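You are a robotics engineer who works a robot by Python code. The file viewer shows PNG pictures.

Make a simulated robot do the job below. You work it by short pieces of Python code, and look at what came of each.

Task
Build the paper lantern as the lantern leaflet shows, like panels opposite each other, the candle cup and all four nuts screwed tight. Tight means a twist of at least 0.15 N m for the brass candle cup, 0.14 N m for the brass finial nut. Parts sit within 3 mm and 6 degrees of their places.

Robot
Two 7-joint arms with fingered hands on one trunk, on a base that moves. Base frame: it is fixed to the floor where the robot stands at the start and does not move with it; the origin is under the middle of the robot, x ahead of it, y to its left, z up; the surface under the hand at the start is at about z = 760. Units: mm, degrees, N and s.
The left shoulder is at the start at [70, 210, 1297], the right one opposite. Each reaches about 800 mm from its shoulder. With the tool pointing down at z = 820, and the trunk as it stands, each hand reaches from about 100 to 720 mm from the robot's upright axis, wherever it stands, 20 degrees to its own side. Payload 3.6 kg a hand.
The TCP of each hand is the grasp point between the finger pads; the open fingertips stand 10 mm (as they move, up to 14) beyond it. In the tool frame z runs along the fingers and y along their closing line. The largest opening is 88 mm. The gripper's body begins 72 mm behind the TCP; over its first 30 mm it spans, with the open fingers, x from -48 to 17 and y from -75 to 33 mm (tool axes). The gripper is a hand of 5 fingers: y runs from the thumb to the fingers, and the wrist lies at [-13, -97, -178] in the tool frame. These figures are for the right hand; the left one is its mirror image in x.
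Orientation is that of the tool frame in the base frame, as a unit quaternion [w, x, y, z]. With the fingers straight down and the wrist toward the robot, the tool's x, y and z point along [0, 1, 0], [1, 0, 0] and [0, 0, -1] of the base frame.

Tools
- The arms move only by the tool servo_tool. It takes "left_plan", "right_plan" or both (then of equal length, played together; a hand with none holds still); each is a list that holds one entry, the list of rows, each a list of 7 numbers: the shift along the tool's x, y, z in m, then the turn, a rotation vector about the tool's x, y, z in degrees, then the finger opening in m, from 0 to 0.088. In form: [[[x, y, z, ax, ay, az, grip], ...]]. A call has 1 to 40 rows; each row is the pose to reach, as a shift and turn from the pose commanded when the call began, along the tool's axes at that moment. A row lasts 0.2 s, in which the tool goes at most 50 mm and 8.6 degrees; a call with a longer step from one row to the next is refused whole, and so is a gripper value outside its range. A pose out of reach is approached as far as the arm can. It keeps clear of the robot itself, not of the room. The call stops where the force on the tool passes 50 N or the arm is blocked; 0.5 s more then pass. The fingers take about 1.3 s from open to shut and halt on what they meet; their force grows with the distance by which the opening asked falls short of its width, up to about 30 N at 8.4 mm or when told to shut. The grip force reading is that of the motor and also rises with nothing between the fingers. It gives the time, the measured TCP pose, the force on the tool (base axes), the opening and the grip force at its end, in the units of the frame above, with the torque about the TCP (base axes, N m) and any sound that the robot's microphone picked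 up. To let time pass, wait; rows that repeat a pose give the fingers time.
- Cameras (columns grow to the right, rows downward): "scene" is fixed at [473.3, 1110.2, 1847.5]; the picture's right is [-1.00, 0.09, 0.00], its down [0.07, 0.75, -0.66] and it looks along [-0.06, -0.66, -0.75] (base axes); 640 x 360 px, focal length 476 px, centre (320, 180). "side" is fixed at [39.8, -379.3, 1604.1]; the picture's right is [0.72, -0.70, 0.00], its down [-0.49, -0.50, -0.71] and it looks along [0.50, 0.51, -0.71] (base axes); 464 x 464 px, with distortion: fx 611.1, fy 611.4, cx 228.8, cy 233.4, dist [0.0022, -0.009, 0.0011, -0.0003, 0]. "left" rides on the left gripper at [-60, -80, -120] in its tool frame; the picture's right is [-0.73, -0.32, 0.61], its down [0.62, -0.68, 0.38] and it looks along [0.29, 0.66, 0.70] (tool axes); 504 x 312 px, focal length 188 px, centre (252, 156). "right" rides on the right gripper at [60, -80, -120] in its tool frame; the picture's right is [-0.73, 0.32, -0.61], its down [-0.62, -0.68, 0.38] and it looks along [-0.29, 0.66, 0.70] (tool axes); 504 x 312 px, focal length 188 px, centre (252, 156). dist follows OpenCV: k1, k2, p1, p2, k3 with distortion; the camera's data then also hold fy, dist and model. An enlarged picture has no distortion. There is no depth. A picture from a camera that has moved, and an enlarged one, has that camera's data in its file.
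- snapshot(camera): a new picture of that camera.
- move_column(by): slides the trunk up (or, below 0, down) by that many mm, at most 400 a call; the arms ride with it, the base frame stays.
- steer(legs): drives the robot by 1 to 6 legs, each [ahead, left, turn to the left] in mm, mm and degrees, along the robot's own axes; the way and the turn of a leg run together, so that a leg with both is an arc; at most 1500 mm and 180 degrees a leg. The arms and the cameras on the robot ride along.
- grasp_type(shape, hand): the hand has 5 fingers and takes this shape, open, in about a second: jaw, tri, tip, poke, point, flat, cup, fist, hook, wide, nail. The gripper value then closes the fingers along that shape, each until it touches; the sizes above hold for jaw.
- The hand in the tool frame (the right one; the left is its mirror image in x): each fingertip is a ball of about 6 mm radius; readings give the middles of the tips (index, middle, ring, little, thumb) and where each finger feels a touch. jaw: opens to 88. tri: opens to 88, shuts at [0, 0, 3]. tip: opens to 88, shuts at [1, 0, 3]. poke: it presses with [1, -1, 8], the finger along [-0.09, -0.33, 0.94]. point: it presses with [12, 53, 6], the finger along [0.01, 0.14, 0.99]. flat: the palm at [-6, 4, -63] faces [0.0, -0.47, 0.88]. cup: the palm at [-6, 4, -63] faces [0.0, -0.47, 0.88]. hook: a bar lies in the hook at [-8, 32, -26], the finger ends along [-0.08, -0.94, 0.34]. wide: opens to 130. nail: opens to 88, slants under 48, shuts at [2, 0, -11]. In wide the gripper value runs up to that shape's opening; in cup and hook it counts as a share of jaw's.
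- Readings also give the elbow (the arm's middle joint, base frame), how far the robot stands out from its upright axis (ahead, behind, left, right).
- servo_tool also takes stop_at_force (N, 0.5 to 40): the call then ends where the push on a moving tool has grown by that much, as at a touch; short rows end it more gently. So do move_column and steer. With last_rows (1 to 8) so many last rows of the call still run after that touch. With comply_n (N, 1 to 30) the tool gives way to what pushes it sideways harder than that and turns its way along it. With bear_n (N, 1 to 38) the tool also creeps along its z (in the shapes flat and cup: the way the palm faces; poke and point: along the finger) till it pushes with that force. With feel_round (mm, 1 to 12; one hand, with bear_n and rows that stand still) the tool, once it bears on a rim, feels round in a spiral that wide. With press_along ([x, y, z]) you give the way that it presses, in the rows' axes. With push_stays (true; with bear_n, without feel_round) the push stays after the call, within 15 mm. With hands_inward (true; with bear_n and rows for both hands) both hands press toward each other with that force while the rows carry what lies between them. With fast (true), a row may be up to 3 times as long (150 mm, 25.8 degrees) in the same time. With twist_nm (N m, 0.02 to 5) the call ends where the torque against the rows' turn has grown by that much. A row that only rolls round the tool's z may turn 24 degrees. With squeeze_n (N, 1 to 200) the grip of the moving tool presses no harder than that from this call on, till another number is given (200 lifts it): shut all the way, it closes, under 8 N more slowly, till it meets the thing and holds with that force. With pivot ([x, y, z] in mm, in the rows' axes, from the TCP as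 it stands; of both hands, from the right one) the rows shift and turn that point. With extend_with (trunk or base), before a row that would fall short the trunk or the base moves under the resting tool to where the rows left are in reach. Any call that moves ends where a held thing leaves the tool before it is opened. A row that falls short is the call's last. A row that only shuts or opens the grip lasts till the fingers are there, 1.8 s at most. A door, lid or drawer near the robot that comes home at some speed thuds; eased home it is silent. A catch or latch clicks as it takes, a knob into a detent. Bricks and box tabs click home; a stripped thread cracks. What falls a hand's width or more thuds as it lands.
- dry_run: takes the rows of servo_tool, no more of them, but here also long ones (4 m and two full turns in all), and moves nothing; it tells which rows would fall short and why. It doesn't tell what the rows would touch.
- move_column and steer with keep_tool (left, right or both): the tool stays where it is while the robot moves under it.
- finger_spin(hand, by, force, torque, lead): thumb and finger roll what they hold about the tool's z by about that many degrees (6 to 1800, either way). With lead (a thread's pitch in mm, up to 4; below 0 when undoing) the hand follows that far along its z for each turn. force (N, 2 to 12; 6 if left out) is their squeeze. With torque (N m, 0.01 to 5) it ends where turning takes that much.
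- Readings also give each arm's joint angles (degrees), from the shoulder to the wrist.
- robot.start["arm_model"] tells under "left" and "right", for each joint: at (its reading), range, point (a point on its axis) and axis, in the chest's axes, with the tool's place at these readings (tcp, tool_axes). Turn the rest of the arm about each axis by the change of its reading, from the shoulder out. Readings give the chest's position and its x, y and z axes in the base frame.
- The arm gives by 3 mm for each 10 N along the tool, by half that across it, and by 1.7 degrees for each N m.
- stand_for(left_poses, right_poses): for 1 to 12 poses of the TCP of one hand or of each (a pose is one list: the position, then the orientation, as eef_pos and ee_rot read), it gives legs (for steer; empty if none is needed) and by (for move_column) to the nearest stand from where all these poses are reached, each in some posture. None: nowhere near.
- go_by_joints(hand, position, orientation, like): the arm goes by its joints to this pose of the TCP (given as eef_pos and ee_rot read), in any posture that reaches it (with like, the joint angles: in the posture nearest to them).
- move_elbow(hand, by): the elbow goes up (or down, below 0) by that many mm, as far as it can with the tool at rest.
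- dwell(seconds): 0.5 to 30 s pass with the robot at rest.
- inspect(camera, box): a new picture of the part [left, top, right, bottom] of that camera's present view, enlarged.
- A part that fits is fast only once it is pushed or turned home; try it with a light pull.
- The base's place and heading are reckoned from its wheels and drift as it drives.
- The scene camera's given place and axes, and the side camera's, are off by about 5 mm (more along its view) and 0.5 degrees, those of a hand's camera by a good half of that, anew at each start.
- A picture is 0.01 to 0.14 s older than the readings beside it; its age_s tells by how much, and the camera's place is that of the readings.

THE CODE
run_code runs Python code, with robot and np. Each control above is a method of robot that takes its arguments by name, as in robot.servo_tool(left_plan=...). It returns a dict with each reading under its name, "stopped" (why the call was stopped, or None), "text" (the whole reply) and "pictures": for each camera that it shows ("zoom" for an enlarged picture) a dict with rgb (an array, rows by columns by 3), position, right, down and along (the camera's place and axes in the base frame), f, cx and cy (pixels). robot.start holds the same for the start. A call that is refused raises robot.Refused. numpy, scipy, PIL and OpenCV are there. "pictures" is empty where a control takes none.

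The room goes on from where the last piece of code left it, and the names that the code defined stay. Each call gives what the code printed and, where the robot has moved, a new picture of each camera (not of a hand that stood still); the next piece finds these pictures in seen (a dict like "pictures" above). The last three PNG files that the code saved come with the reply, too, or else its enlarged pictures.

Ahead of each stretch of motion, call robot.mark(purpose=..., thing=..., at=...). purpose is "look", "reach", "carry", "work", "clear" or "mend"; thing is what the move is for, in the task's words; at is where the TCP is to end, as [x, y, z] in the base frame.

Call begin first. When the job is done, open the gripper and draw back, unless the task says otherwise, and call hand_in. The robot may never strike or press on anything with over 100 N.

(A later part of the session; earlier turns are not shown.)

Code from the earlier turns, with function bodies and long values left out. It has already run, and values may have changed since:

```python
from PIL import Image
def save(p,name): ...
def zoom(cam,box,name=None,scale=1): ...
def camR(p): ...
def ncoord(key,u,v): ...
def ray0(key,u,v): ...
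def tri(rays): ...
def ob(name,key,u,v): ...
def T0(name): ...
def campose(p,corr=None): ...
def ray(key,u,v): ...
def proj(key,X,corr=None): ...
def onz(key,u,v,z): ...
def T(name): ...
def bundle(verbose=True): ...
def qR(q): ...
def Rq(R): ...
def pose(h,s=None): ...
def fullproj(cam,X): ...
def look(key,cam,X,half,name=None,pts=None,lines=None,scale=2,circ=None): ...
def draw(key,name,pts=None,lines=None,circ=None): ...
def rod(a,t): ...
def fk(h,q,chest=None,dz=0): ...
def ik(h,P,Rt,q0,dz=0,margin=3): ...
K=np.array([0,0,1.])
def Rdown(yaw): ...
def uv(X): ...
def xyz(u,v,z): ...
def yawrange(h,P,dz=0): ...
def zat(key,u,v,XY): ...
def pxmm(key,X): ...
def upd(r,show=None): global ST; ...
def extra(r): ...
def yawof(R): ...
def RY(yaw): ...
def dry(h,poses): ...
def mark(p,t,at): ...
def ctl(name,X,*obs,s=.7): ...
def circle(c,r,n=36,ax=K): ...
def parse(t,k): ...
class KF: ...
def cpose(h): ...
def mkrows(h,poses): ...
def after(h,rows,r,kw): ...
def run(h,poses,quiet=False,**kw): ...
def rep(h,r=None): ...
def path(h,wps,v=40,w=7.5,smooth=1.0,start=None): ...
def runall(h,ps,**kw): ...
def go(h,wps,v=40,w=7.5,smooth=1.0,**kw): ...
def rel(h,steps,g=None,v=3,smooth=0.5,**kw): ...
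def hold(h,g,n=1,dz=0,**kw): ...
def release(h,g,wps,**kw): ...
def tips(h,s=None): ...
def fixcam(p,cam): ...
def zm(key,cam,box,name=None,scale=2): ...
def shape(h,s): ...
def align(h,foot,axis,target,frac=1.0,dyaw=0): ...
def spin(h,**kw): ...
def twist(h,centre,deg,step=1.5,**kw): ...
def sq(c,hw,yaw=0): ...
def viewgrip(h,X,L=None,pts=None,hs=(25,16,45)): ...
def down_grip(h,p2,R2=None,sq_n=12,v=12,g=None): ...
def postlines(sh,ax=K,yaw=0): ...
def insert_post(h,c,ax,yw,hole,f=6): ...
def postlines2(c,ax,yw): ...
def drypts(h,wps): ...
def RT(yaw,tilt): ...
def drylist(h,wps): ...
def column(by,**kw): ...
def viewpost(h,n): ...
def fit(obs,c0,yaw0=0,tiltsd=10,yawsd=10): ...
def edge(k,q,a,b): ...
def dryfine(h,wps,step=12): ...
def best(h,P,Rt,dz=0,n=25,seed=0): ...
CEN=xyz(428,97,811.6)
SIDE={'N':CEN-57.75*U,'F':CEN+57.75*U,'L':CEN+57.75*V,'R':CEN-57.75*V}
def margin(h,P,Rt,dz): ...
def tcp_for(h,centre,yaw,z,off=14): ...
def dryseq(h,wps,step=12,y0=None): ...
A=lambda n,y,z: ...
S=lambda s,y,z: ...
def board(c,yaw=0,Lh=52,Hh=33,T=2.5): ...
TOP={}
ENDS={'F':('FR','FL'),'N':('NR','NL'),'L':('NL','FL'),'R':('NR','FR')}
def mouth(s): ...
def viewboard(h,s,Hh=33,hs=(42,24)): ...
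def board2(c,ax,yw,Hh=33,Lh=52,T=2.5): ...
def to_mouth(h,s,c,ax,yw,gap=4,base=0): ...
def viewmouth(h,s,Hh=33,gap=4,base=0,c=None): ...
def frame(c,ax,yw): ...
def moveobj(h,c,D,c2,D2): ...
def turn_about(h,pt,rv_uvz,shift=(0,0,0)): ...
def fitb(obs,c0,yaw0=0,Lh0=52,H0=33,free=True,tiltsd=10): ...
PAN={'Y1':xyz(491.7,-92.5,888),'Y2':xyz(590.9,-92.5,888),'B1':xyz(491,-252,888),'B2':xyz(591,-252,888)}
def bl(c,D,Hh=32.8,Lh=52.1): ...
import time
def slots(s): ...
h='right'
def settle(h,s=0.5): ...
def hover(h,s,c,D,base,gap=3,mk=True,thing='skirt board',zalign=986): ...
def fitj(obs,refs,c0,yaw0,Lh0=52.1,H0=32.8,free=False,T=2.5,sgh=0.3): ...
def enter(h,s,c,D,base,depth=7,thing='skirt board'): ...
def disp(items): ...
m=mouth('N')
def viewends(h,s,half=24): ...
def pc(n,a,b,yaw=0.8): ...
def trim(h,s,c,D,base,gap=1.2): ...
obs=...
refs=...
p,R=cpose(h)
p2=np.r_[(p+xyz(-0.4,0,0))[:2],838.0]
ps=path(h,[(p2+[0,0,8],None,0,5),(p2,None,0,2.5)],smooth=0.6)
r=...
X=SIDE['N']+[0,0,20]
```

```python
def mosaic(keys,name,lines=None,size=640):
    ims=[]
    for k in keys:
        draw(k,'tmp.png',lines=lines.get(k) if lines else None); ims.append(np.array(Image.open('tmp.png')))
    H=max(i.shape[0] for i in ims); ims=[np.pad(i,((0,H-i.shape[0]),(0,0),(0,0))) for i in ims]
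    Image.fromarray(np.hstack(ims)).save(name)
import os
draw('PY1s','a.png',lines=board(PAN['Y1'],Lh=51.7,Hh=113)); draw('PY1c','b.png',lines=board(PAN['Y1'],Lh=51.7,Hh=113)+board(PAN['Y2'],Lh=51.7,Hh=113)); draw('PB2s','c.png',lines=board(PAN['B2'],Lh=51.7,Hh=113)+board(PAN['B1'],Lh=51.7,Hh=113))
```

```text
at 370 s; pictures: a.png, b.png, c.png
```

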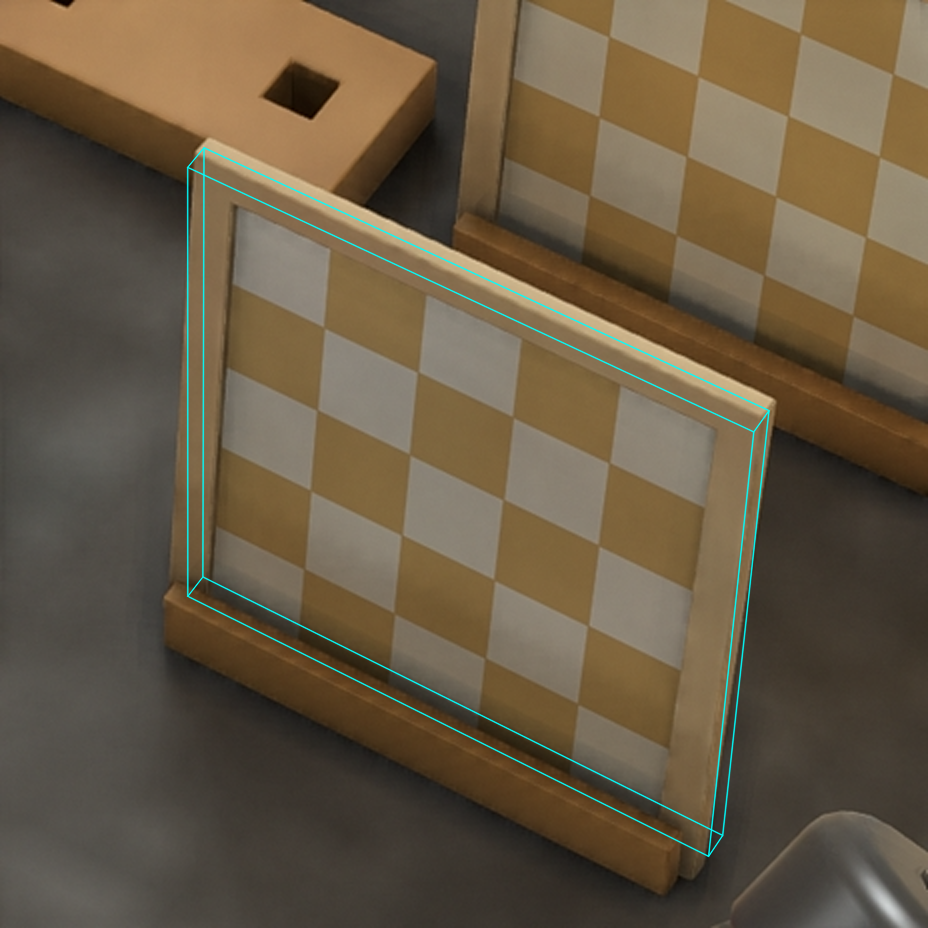

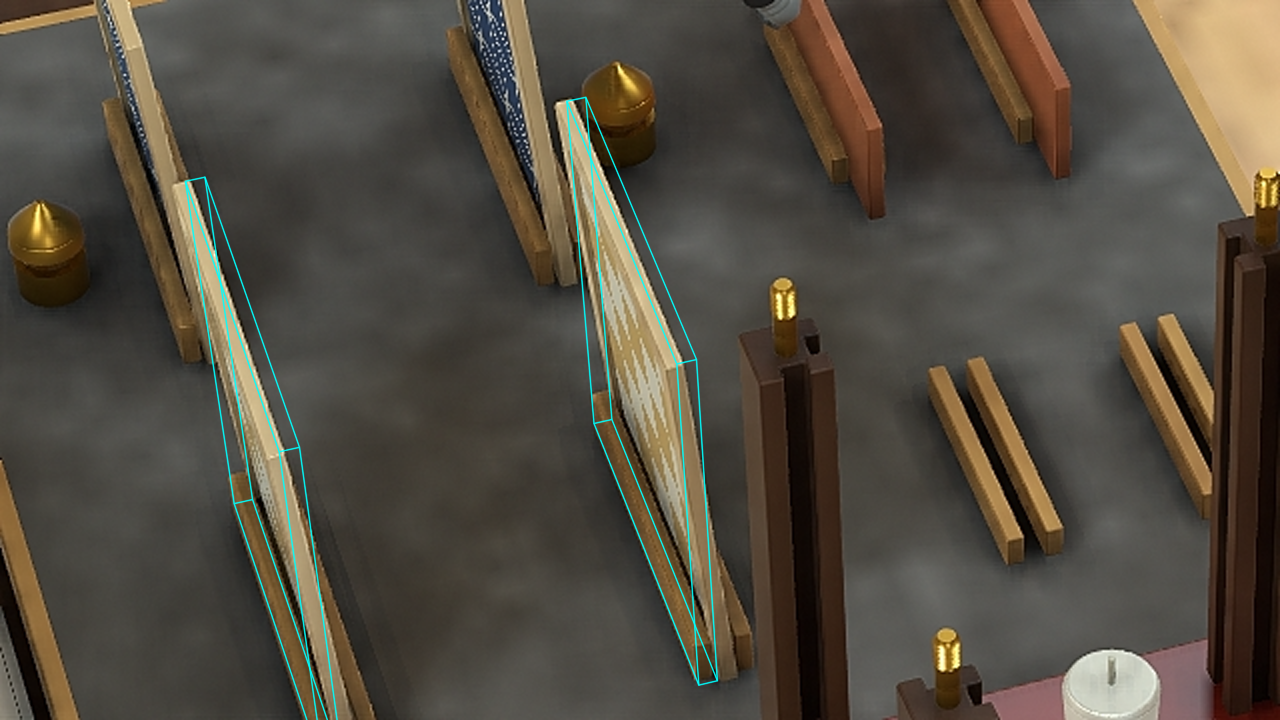

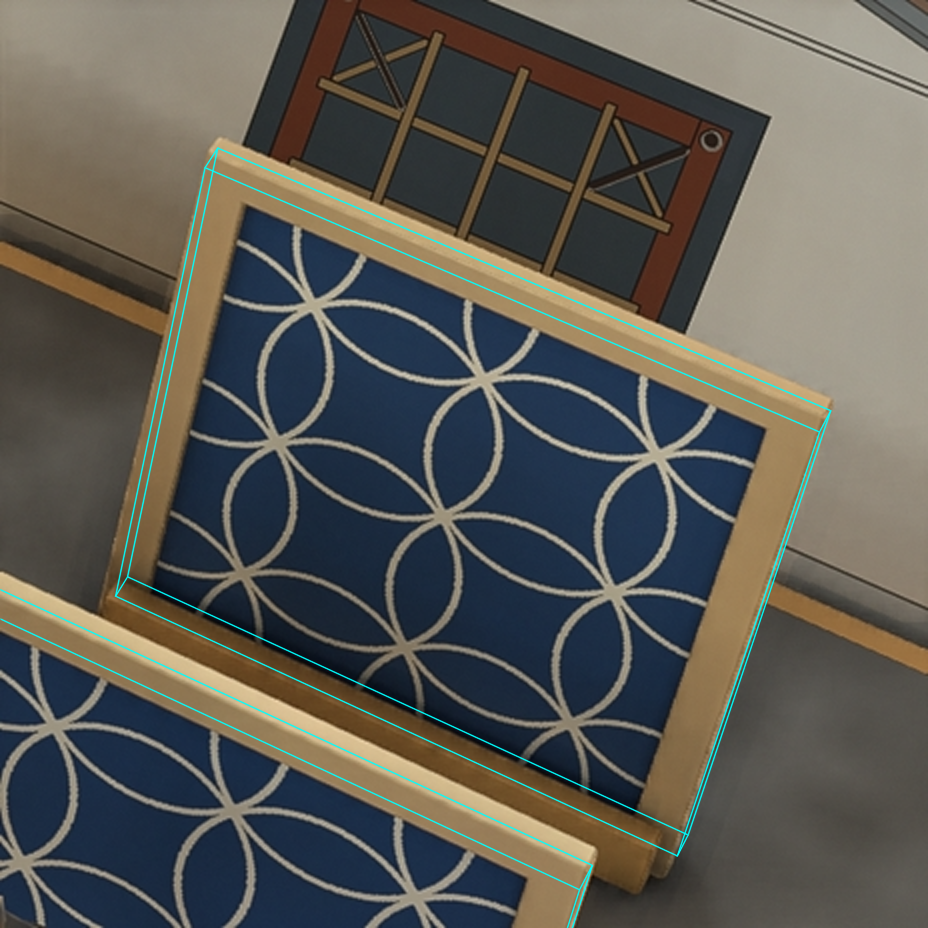

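```python
obs=[('PY1s',(196,152),(-1,1,1)),('PY1s',(209,137),(1,1,1)),('PY1s',(762,417),(-1,-1,1)),('PY1s',(776,401),(1,-1,1)),('PY1s',(688,882),(-1,-1,0)),
('PY1c',(666,366),(1,1,1)),('PY1c',(681,363),(-1,1,1)),('PY1c',(555,103),(1,-1,1)),('PY1c',(721,679),(1,1,0)),('PY1c',(737,676),(-1,1,0))]
cY,DY=fitj(obs,[],PAN['Y1']-[0,0,113],0,Lh0=52,H0=114,free=True,T=2.0)
print('top',uv(cY+DY[:,2]*114))
draw('PY2s','a.png');draw('PB1s','b.png');draw('PB1c','c.png')
```

```text
fit [485.59 -92.22 775.15] lean [ 4.64 -0.05] yaw -0.2 Lh,H [ 51.77 113.33] cam [0. 0. 0. 0. 0. 0.] sd [0.19 0.26 0.32 0.13 0.12 0.14 0.13 0.35] res [0.5 0.5 0.3 0.1 0.7 0.3 0.2 0.8 0.6 0.2]
 ends [485.82 -40.45 775.17] [ 485.37 -143.99  775.12]
top [494.83 -92.32 888.77]
at 370 s; pictures: a.png, b.png, c.png
```

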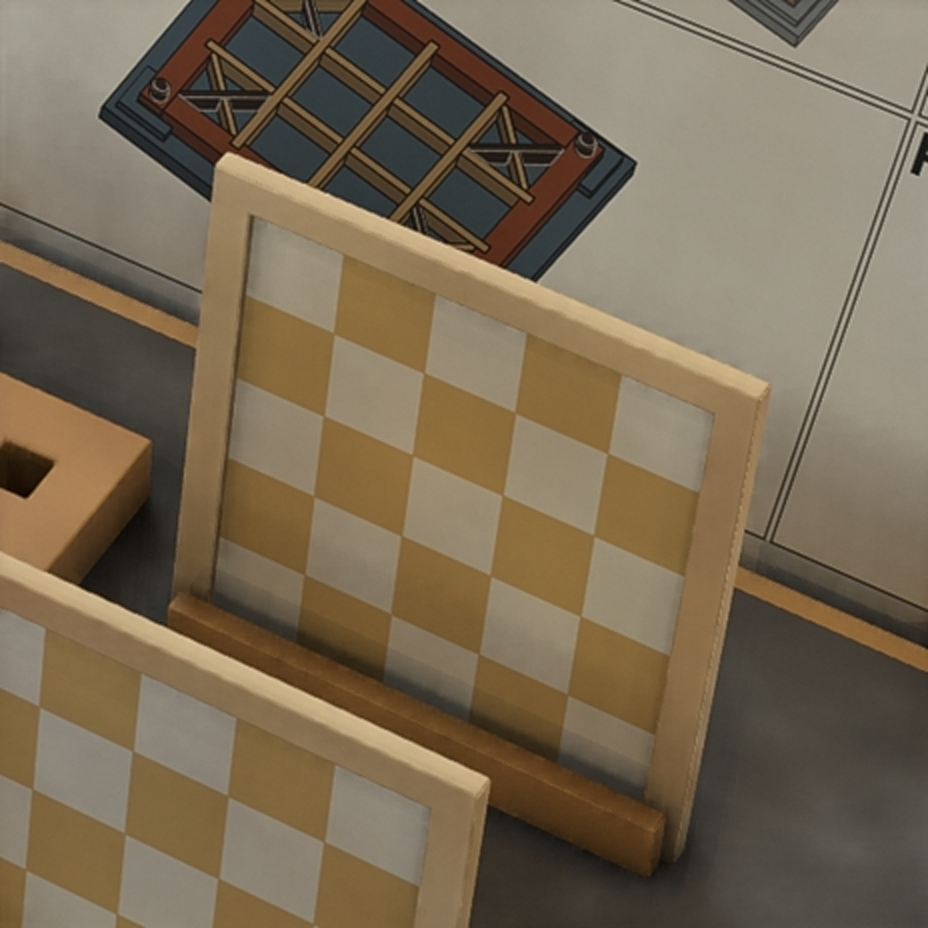

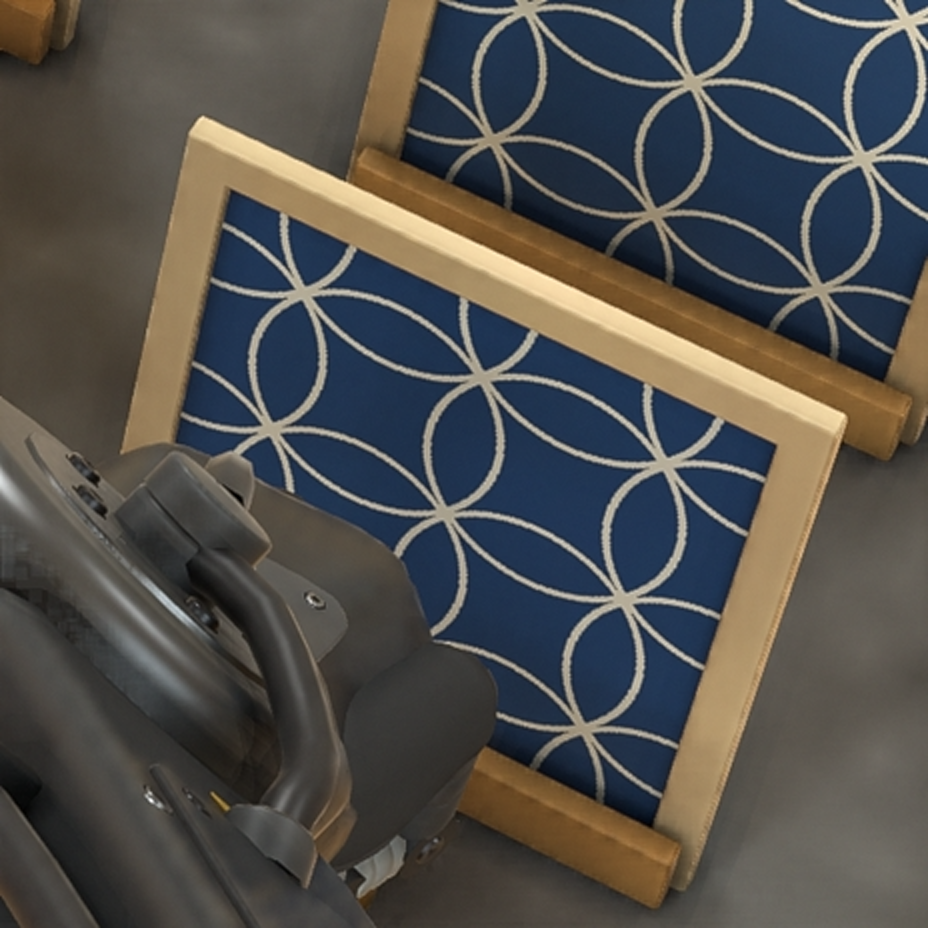

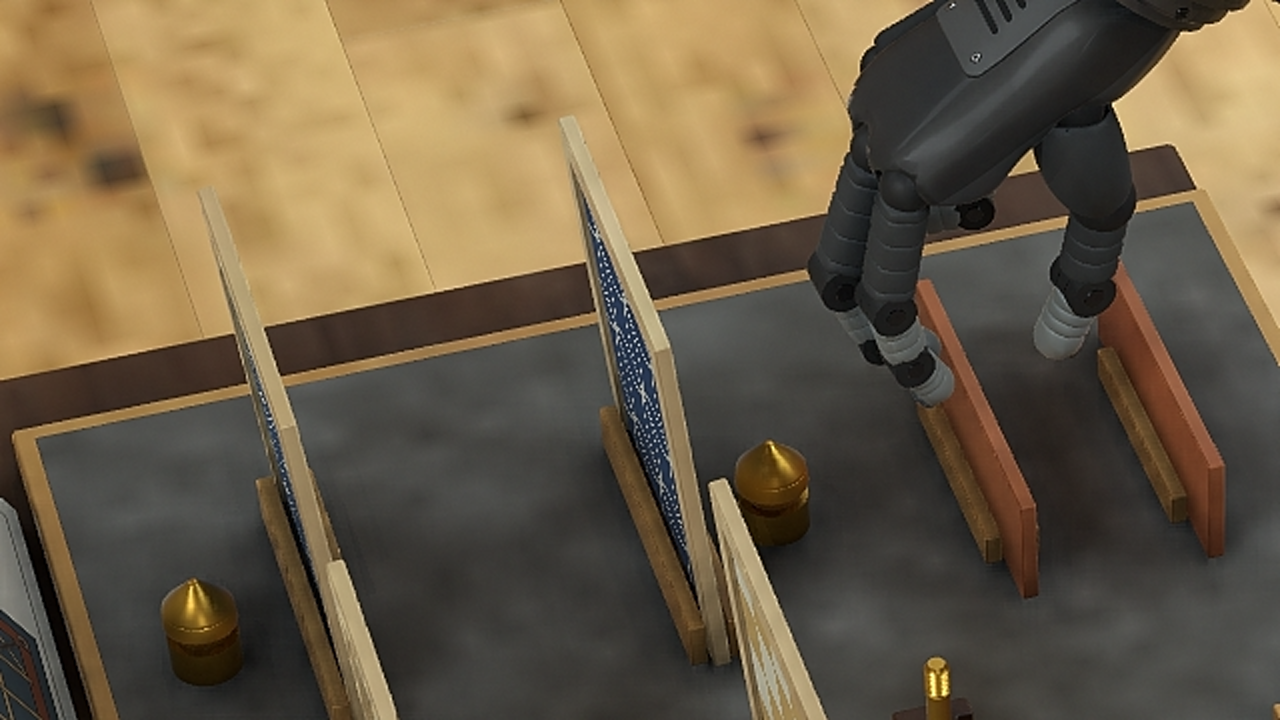

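```python
PH,PL,PT=113.3,51.8,2.05
PO={'Y1':(cY,DY)}
OB={'Y2':[('PY2s',(216,166),(-1,1,1)),('PY2s',(229,151),(1,1,1)),('PY2s',(757,397),(-1,-1,1)),('PY2s',(771,382),(1,-1,1)),('PY2s',(672,865),(-1,-1,0)),('PY1c',(269,458),(1,1,1)),('PY1c',(285,455),(-1,1,1)),('PY1c',(173,184),(1,-1,1))],
'B1':[('PB1s',(190,132),(-1,1,1)),('PB1s',(203,115),(1,1,1)),('PB1s',(836,432),(-1,-1,1)),('PB1s',(848,415),(1,-1,1)),('PB1s',(684,892),(-1,-1,0)),('PB1c',(654,352),(1,1,1)),('PB1c',(669,349),(-1,1,1)),('PB1c',(559,119),(1,-1,1)),('PB1c',(574,116),(-1,-1,1)),('PB1c',(714,667),(1,1,0)),('PB1c',(730,664),(-1,1,0))],
'B2':[('PB2s',(209,150),(-1,1,1)),('PB2s',(220,137),(1,1,1)),('PB2s',(822,413),(-1,-1,1)),('PB2s',(832,398),(1,-1,1)),('PB2s',(662,880),(-1,-1,0)),('PB1c',(280,429),(1,1,1)),('PB1c',(296,426),(-1,1,1)),('PB1c',(197,190),(1,-1,1)),('PB1c',(212,187),(-1,-1,1))]}
for n in OB: PO[n]=fitj(OB[n],[],PAN[n]-[0,0,113],0,Lh0=PL,H0=PH,T=PT)
for n in PO: PAN[n]=PO[n][0]+PO[n][1][:,2]*PH; print(n,uv(PAN[n]))
def pl(c,D):
    f=lambda z:[c+D@np.array([a*PT,b*PL,z]) for a,b in[(1,1),(1,-1),(-1,-1),(-1,1),(1,1)]]
    a=f(0);b=f(PH); return [a,b]+[[x,y] for x,y in zip(a[:4],b[:4])]
p,R=cpose(h); top=np.r_[p[:2],1003]
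Pg=PAN['Y1']+xyz(1.8,0,-3.0); Rg=RY(0)
ps1=release(h,16,[(top,None,16,30)],smooth=0.6)
w2=[(top+xyz(10,-25,8),None,18),(xyz(470,-40,1000),Rg,24),(Pg+[0,0,50],None,24),(Pg+[0,0,22],None,24,15)]
r=dry(h,ps1+path(h,w2,start=ps1[-1]))
if 'every row' in r['text']:
    mark('clear','skirt board',top); run(h,ps1)
    mark('reach','checker panel',Pg); go(h,w2)
time.sleep(.7)
cs=[(t,6) for t in tips(h)[[0,1,4]]]
look('f1','side',CEN+[0,0,80],110,'a.png',pts=list(TOP.values()))
look('f2','scene',PAN['Y1'],22,'b.png',lines=pl(*PO['Y1']),circ=cs);look('f3',h,PAN['Y1'],90,'c.png',lines=pl(*PO['Y1']),circ=cs)
```

```text
fit [584.09 -92.55 774.96] lean [5.16 0.32] yaw -0.0 Lh,H [ 51.8 113.3] cam [0. 0. 0. 0. 0. 0.] sd [0.44 0.32 0.2  0.14 0.25 0.16 0.05 0.05] res [0.1 0.4 0.4 0.2 0.1 0.2 0.3 0.5]
 ends [584.09 -40.74 774.67] [ 584.09 -144.35  775.25]
fit [ 485.99 -251.76  775.02] lean [4.56 0.22] yaw -0.3 Lh,H [ 51.82 113.31] cam [0. 0. 0. 0. 0. 0.] sd [0.19 0.23 0.15 0.12 0.12 0.12 0.05 0.05] res [0.3 0.2 0.2 0.2 0.4 0.2 0.1 0.5 0.3 0.4 0.3]
 ends [ 486.29 -199.94  774.8 ] [ 485.69 -303.58  775.25]
fit [ 584.17 -251.61  775.06] lean [5.26 0.22] yaw 0.0 Lh,H [ 51.8 113.3] cam [0. 0. 0. 0. 0. 0.] sd [0.44 0.26 0.18 0.12 0.24 0.14 0.05 0.05] res [0.1 0.2 0.5 0.4 0.1 0.2 0.2 0.6 0.4]
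 ends [ 584.12 -199.81  774.87] [ 584.21 -303.41  775.26]
Y1 [494.77 -92.32 888.07]
Y2 [594.29 -91.91 887.8 ]
B1 [ 495.   -251.32  887.96]
B2 [ 594.58 -251.18  887.88]
dry 19 : every row is in reach | right fingertips at the last pose, as now bent (base frame): [[504.0, 36.0, 904.0], [509.0, 25.0, 904.0], [505.0, 9.0, 962.0], [507.0, -1.0, 966.0], [495.0, 28.0, 905.0]]
right t=372.7 uvz=[ 371.72  107.55 1002.8 ] cmd=[ 373.03  107.45 1002.95] yaw=-5.4 zax=[ 5.55 -0.07] w=17.1 gf=0.0 F=[ 0.39 -0.51 -0.2 ] M=[0.022, 0.005, 0.02] q=[98.3, -10.2, -123.3, 117.3, 43.7, -81.4, 133.9] chz=1313.4
    right joints allow a turn about the tool's z of: [20.0, -210.0] | []
right t=375.3 uvz=[493.27 -91.48 907.  ] cmd=[495.25 -92.14 906.99] yaw=-0.1 zax=[-0.02  0.01] w=24.1 gf=0.1 F=[-0.58 -0.27 -0.1 ] M=[0.007, 0.029, -0.04] q=[85.2, 23.4, -127.1, 96.9, 29.8, -46.1, 98.2] chz=1311.0
    right joints allow a turn about the tool's z of: [110.0, -50.0] | []
at 375 s; pictures: scene, right, side, a.png, b.png, c.png
```

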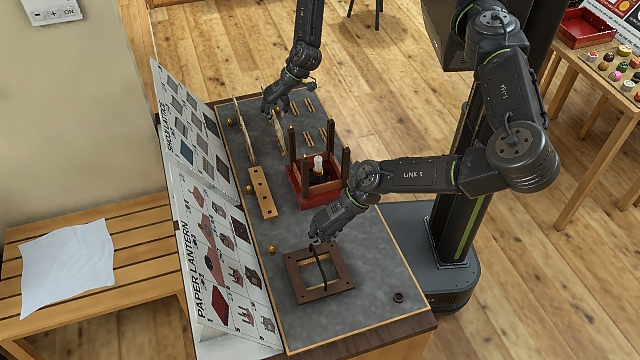

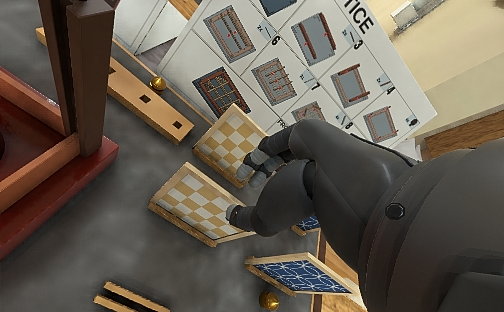

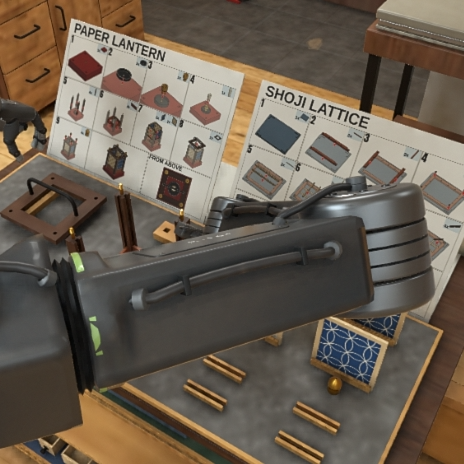

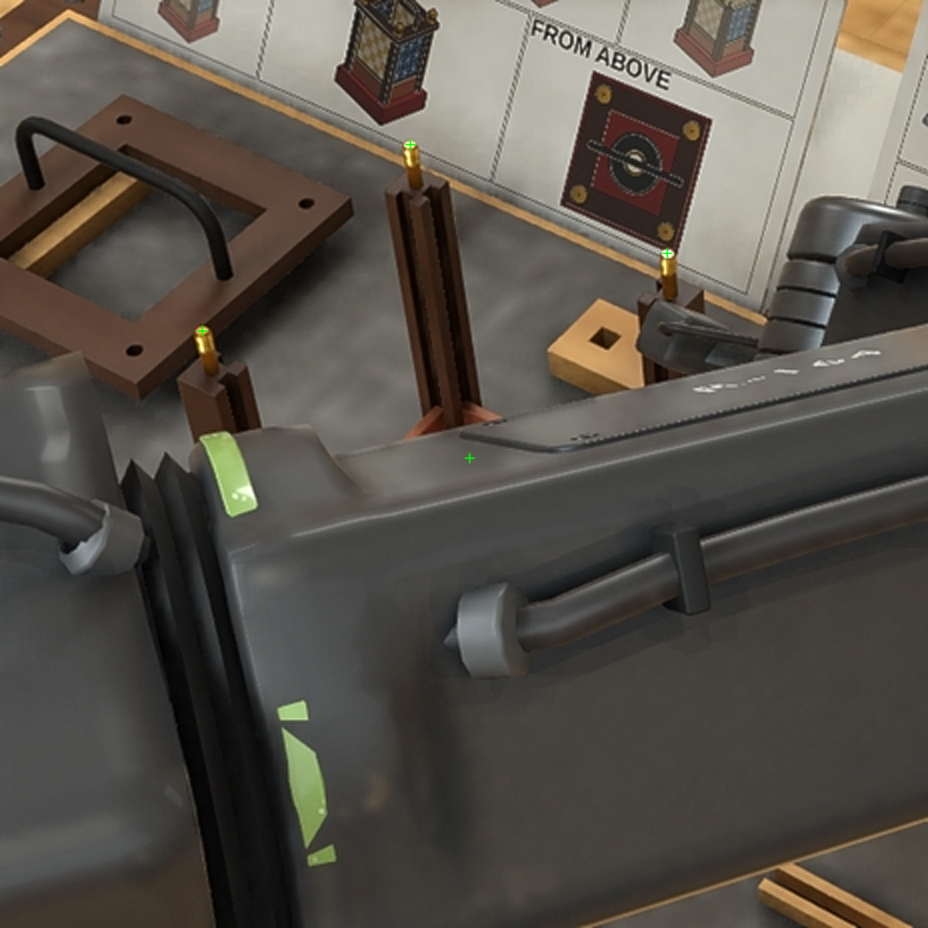

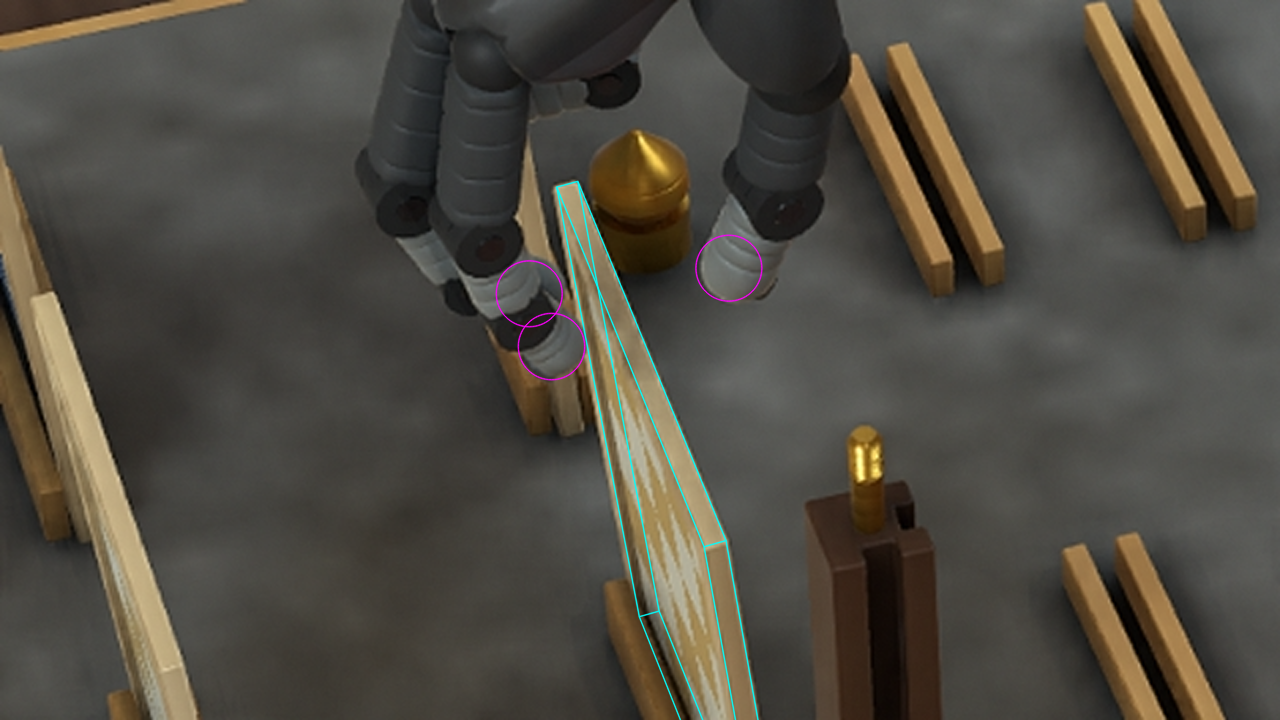

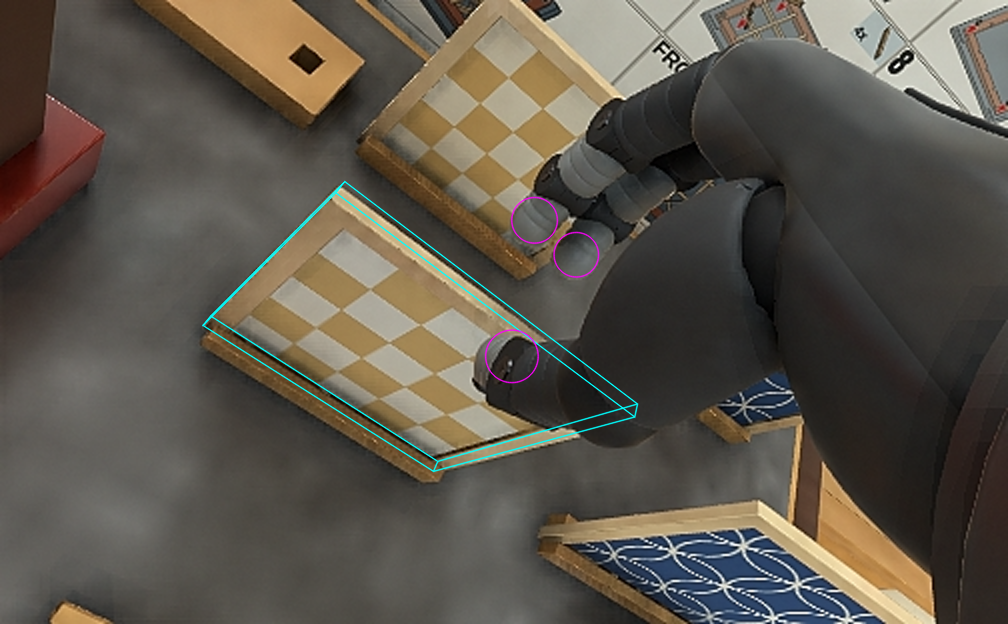

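```python
down_grip(h,Pg,Rg,sq_n=18,v=10,g=20); time.sleep(1.5)
look('f2','scene',PAN['Y1'],22,'b.png',lines=pl(*PO['Y1']));look('f3',h,PAN['Y1']-[0,0,30],90,'c.png',lines=pl(*PO['Y1']))
def carry_panel(h,s,yaw,zt=1099):
    p,R=cpose(h); m=mouth(s); Rt=RY(yaw+m[1])@rod(np.array([1.,0,0]),np.radians(3.5))
    return p,m,Rt
p,m,Rt=carry_panel(h,'N',0); print(np.degrees(uv(Rt[:,2])))
```

```text
right t=377.9 uvz=[495.84 -92.32 884.3 ] cmd=[496.35 -92.32 884.84] yaw=-0.0 zax=[-0.01  0.01] w=0.2 gf=18.2 F=[-1.14  0.39  0.4 ] M=[-0.01, 0.002, -0.01] q=[79.9, 23.2, -124.9, 92.8, 26.9, -45.4, 97.0] chz=1314.9
    right joints allow a turn about the tool's z of: [110.0, -50.0] | ['right_touch: [[6.3, 1.7, 2.6], [-6.2, 1.9, 2.3], -, -, [-0.1, -2.9, 1.6]]']
    tips [7.3, 5.9, 3.3] [-6.2, 6.2, 2.9] [0.6, -6.3, 2.2]
[ -3.5   -0.05 -57.19]
at 378 s; pictures: scene, right, side, b.png, c.png
```

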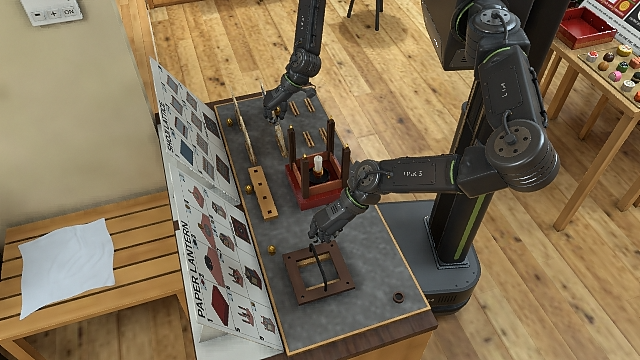

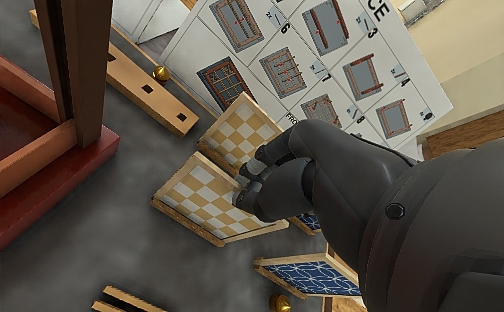

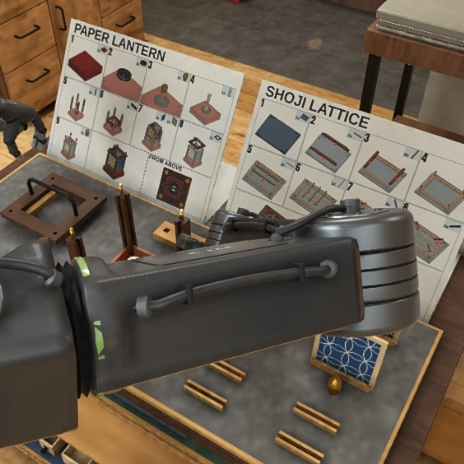

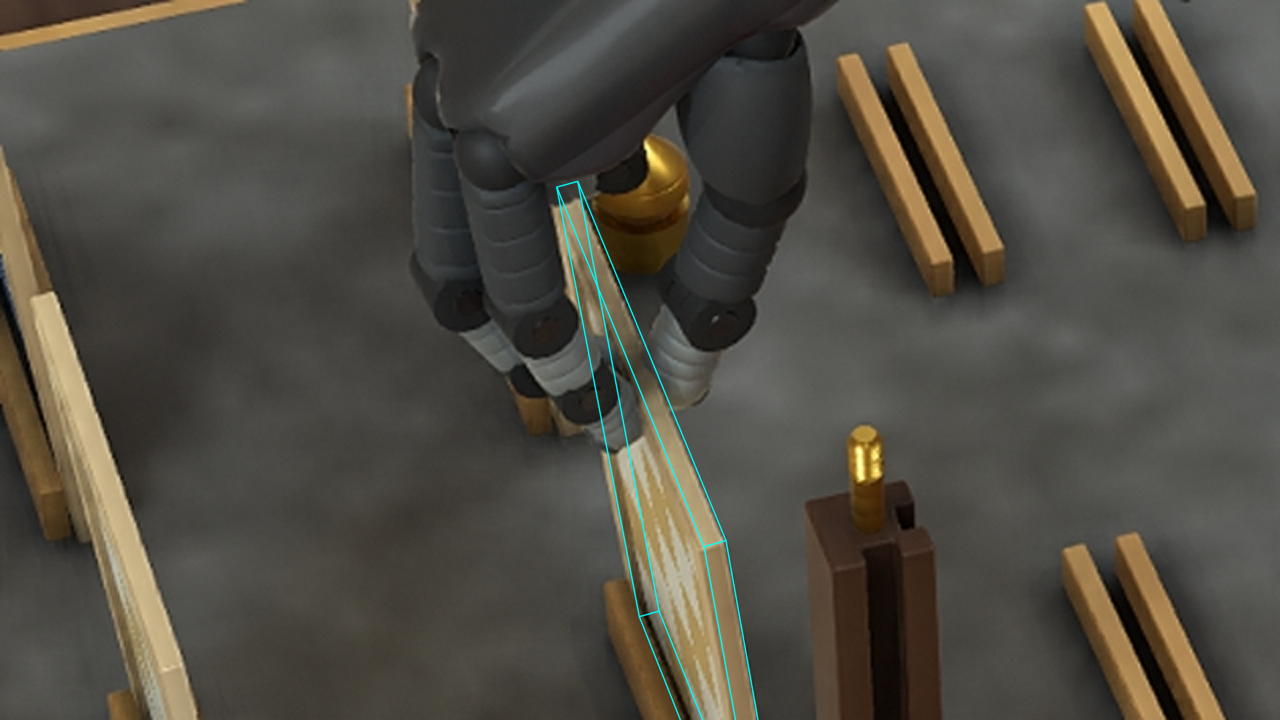

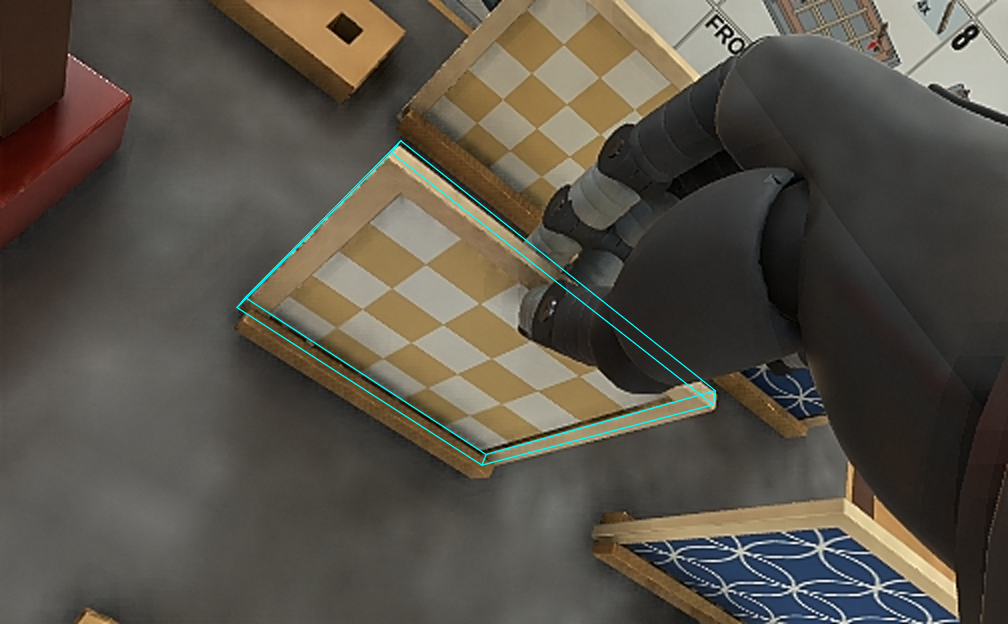

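```python
def RP(yaw,lean=4.0): return RY(yaw)@rod(np.array([1.,0,0]),np.radians(-lean))
p,R=cpose(h); m=mouth('N'); Rt=RP(m[1]); Pl=np.r_[(m[0]+xyz(0.5,0,0))[:2],1098]
wps=[(p+xyz(1,0,18),None,0,8),(p+xyz(0,0,50),None,0,25),(xyz(420,-60,1090),Rt,0),(xyz(390,-20,1107),None,0),(np.r_[(Pl-xyz(0,15,0))[:2],1106],None,0),(Pl,None,0,12)]
ps=path(h,wps,v=35); r=dry(h,ps+path(h,[(np.r_[Pl[:2],955],None,0,30)],start=ps[-1]))
if 'every row' in r['text']:
    mark('carry','checker panel',Pl); run(h,ps); time.sleep(1.5)
X=m[0]+[0,0,70]
look('g1','side',X,80,'a.png',pts=list(TOP.values()));look('g2','scene',X,40,'b.png',pts=list(TOP.values()));look('g3',h,X,70,'c.png',pts=list(TOP.values()))
```

```text
dry 24 : every row is in reach | right fingertips at the last pose, as now bent (base frame): [[343.0, 190.0, 953.0], [346.0, 177.0, 953.0], [335.0, 159.0, 1004.0], [336.0, 150.0, 1009.0], [333.0, 180.0, 953.0]]
right t=381.9 uvz=[ 370.08   93.84 1099.5 ] cmd=[ 370.68   94.62 1098.7 ] yaw=0.8 zax=[3.98 0.11] w=0.8 gf=17.7 F=[0.92 0.8  0.6 ] M=[-0.015, -0.017, 0.01] q=[114.5, -1.7, -114.1, 126.5, 56.4, -74.4, 123.8] chz=1312.4
    right joints allow a turn about the tool's z of: [50.0, -140.0] | ['right_touch: [[5.6, 3.3, 2.5], [-8.1, 1.3, 2.7], -, -, [-0.1, -3.5, 2.0]]']
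at 382 s; pictures: scene, right, side, a.png, b.png, c.png
```

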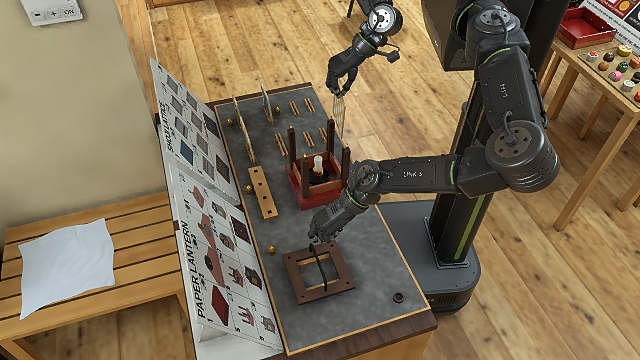

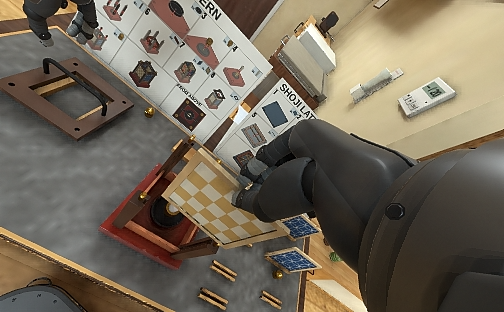

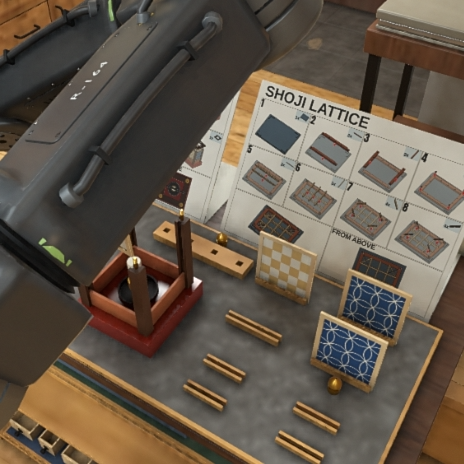

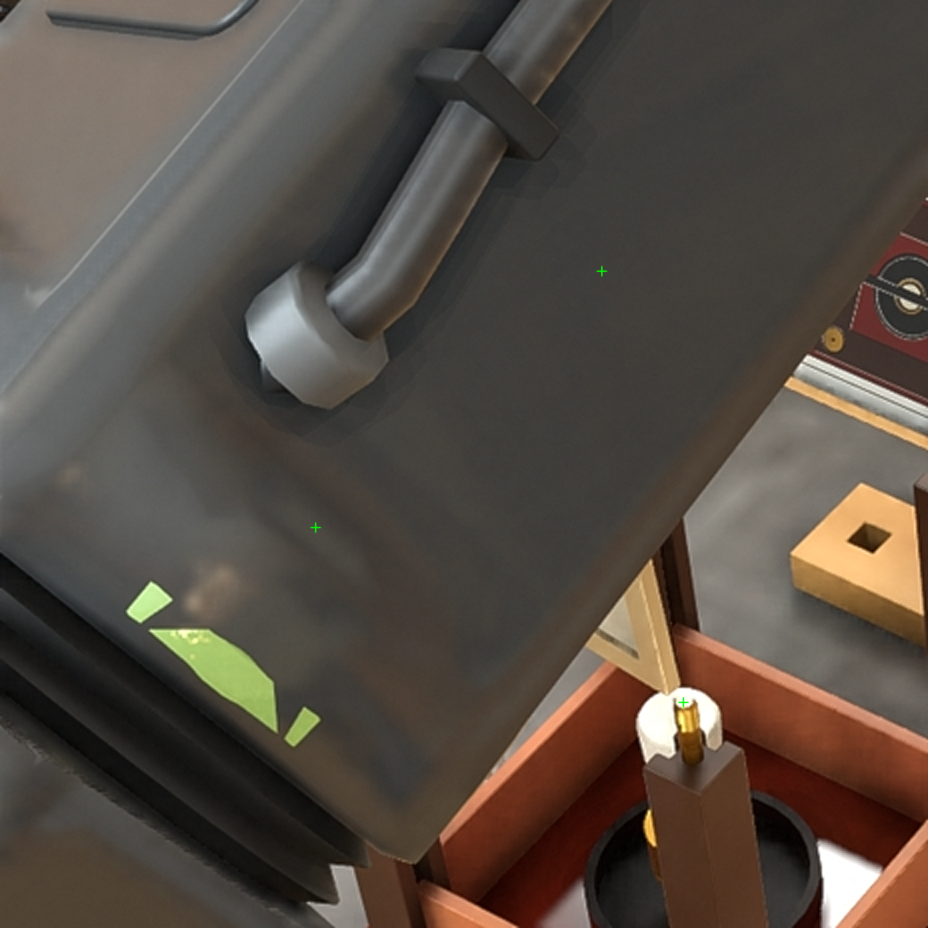

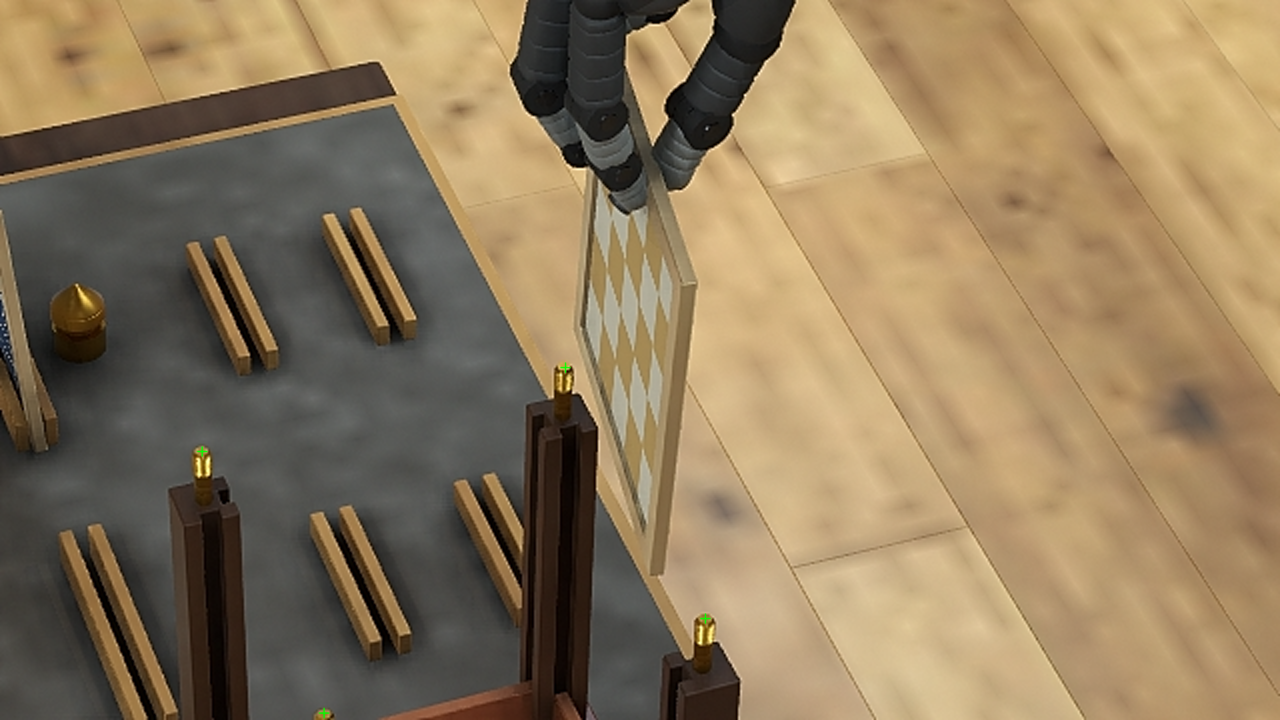

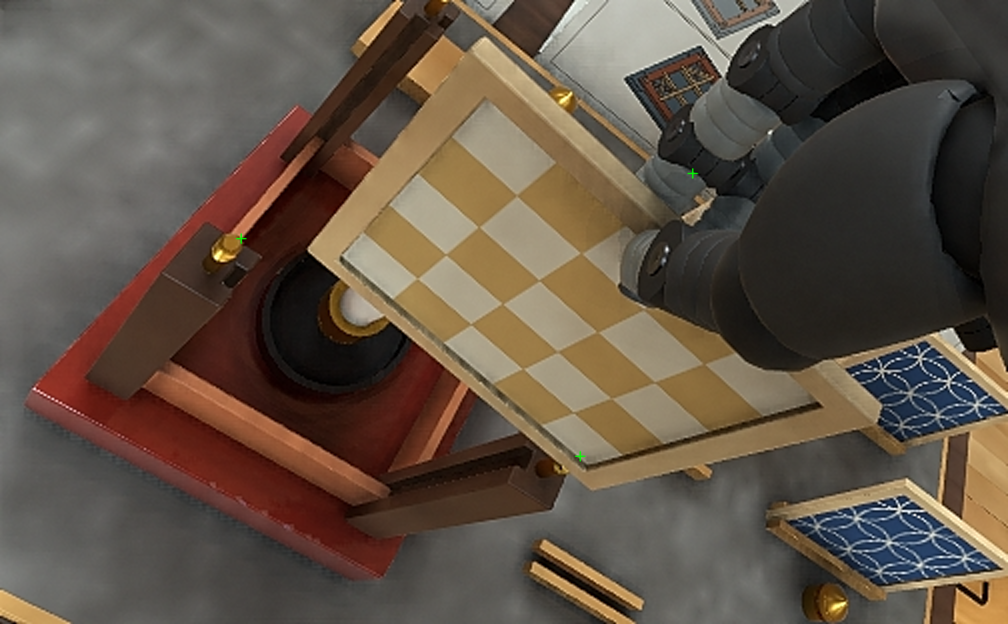

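```python
def fitp(obs,refs,s,yaw0,gap=3): 
    r=fitj(obs,refs,mouth(s)[0]+[0,0,gap],yaw0,Lh0=PL,H0=PH,T=PT); 
    a,b=[TOP[n] for n in ENDS[s]]; d=(b-a)/np.linalg.norm(b-a); mm=(a+b)/2; print('want ends',uv(mm+d*PL)[:2],uv(mm-d*PL)[:2]); return r
obs=[('g2',(682,285),(1,1,1)),('g2',(696,282),(-1,1,1)),('g2',(650,577),(1,1,0)),('g2',(664,574),(-1,1,0)),('g2',(574,329),(1,-1,0)),
('g3',(472,50),(-1,1,1)),('g3',(485,37),(1,1,1)),('g3',(307,249),(-1,1,0)),('g3',(592,491),(-1,-1,0)),('g3',(876,424),(-1,-1,1)),('g1',(668,694),(-1,-1,0))]
refs=[('g3',(232,243),TOP['NL']),('g3',(551,509),pc('NR',-8.4,-8.4)),('g3',(163,272),pc('NL',-8.4,8.4)),('g3',(217,307),pc('NL',-8.4,-8.4))]
c,D=fitp(obs,refs,'N',0,25)
Dt=frame(None,K,m[1]); p2,R2=moveobj(h,c,D,m[0]+[0,0,3],Dt); print(uv(p2),yawof(R2),np.degrees(uv(R2[:,2])[:2]))
ps=path(h,[(np.r_[p2[:2],1096],R2,0,5),(p2,None,0,6),(np.r_[p2[:2],955],None,0,20)],w=4,smooth=0.5); r=dry(h,ps)
```

```text
fit [372.4   85.86 989.28] lean [-0.81  3.4 ] yaw -7.5 Lh,H [ 51.82 113.3 ] cam [ 2.93 -2.37  3.16  0.33  0.41  0.17] sd [0.13 0.18 0.19 0.11 0.13 0.13 0.05 0.05] res [0.1 0.3 0.4 0.1 0.2 0.  0.2 0.2 0.4 0.1 0.3 0.2 0.2 0.3 0.5]
 ends [379.17 137.16 986.32] [365.62  34.57 992.23]
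want ends [369.98 147.22] [371.37  43.63]
[ 370.19   97.63 1073.71] 8.838118627704716 [2.64 3.93]
dry 13 : every row is in reach | right fingertips at the last pose, as now bent (base frame): [[340.0, 193.0, 953.0], [345.0, 178.0, 953.0], [340.0, 159.0, 1008.0], [343.0, 149.0, 1012.0], [332.0, 182.0, 953.0]]
at 382 s; pictures: scene, side
```

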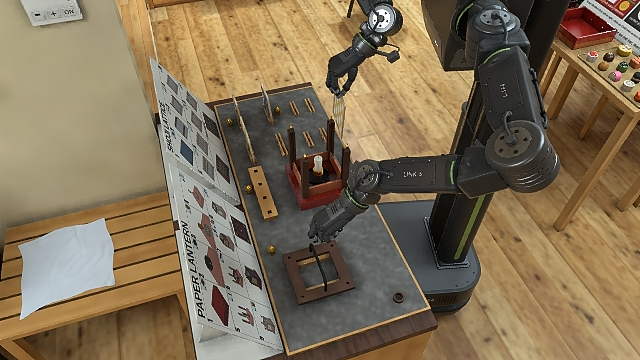

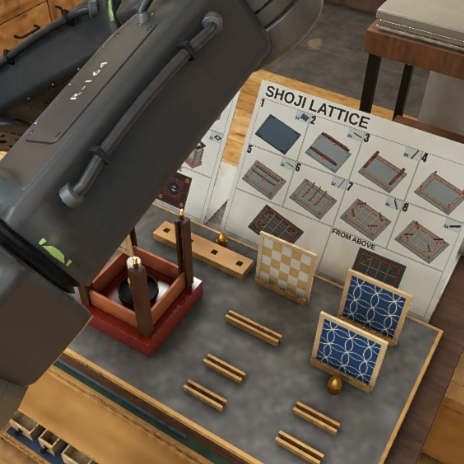

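```python
hover(h,'N',c,D,0,gap=4,thing='checker panel',zalign=987); time.sleep(1.5)
def viewp(h,s):
    a,b=ENDS[s]; m=mouth(s)
    look('g2','scene',m[0]+[0,0,52],38 if s in'NF' else 30,'a.png',pts=list(TOP.values()))
    look('g3',h,m[0]+[0,0,62],62,'b.png',pts=list(TOP.values()))
    look('h1',h,m[0]+[0,0,5],33,'c.png',pts=list(TOP.values()))
    look('g1','side',m[0]+[0,0,40],70)
viewp(h,'N')
```

```text
to [ 370.19   97.63 1074.71] 8.838118627704716 [2.64 3.93]
right t=383.8 uvz=[ 371.74   98.89 1074.8 ] cmd=[ 370.71   98.05 1074.72] yaw=8.8 zax=[2.6  3.87] w=0.4 gf=18.2 F=[ 0.24 -0.27 -0.5 ] M=[-0.002, -0.01, 0.01] q=[110.0, 1.5, -117.6, 127.1, 46.5, -67.4, 120.4] chz=1312.4
    right joints allow a turn about the tool's z of: [70.0, -170.0] | ['right_touch: [[8.0, 1.1, 2.8], [-4.7, 4.0, 3.9], -, -, [-1.3, -2.2, 2.1]]']
at 384 s; pictures: scene, right, side, a.png, b.png, c.png
```

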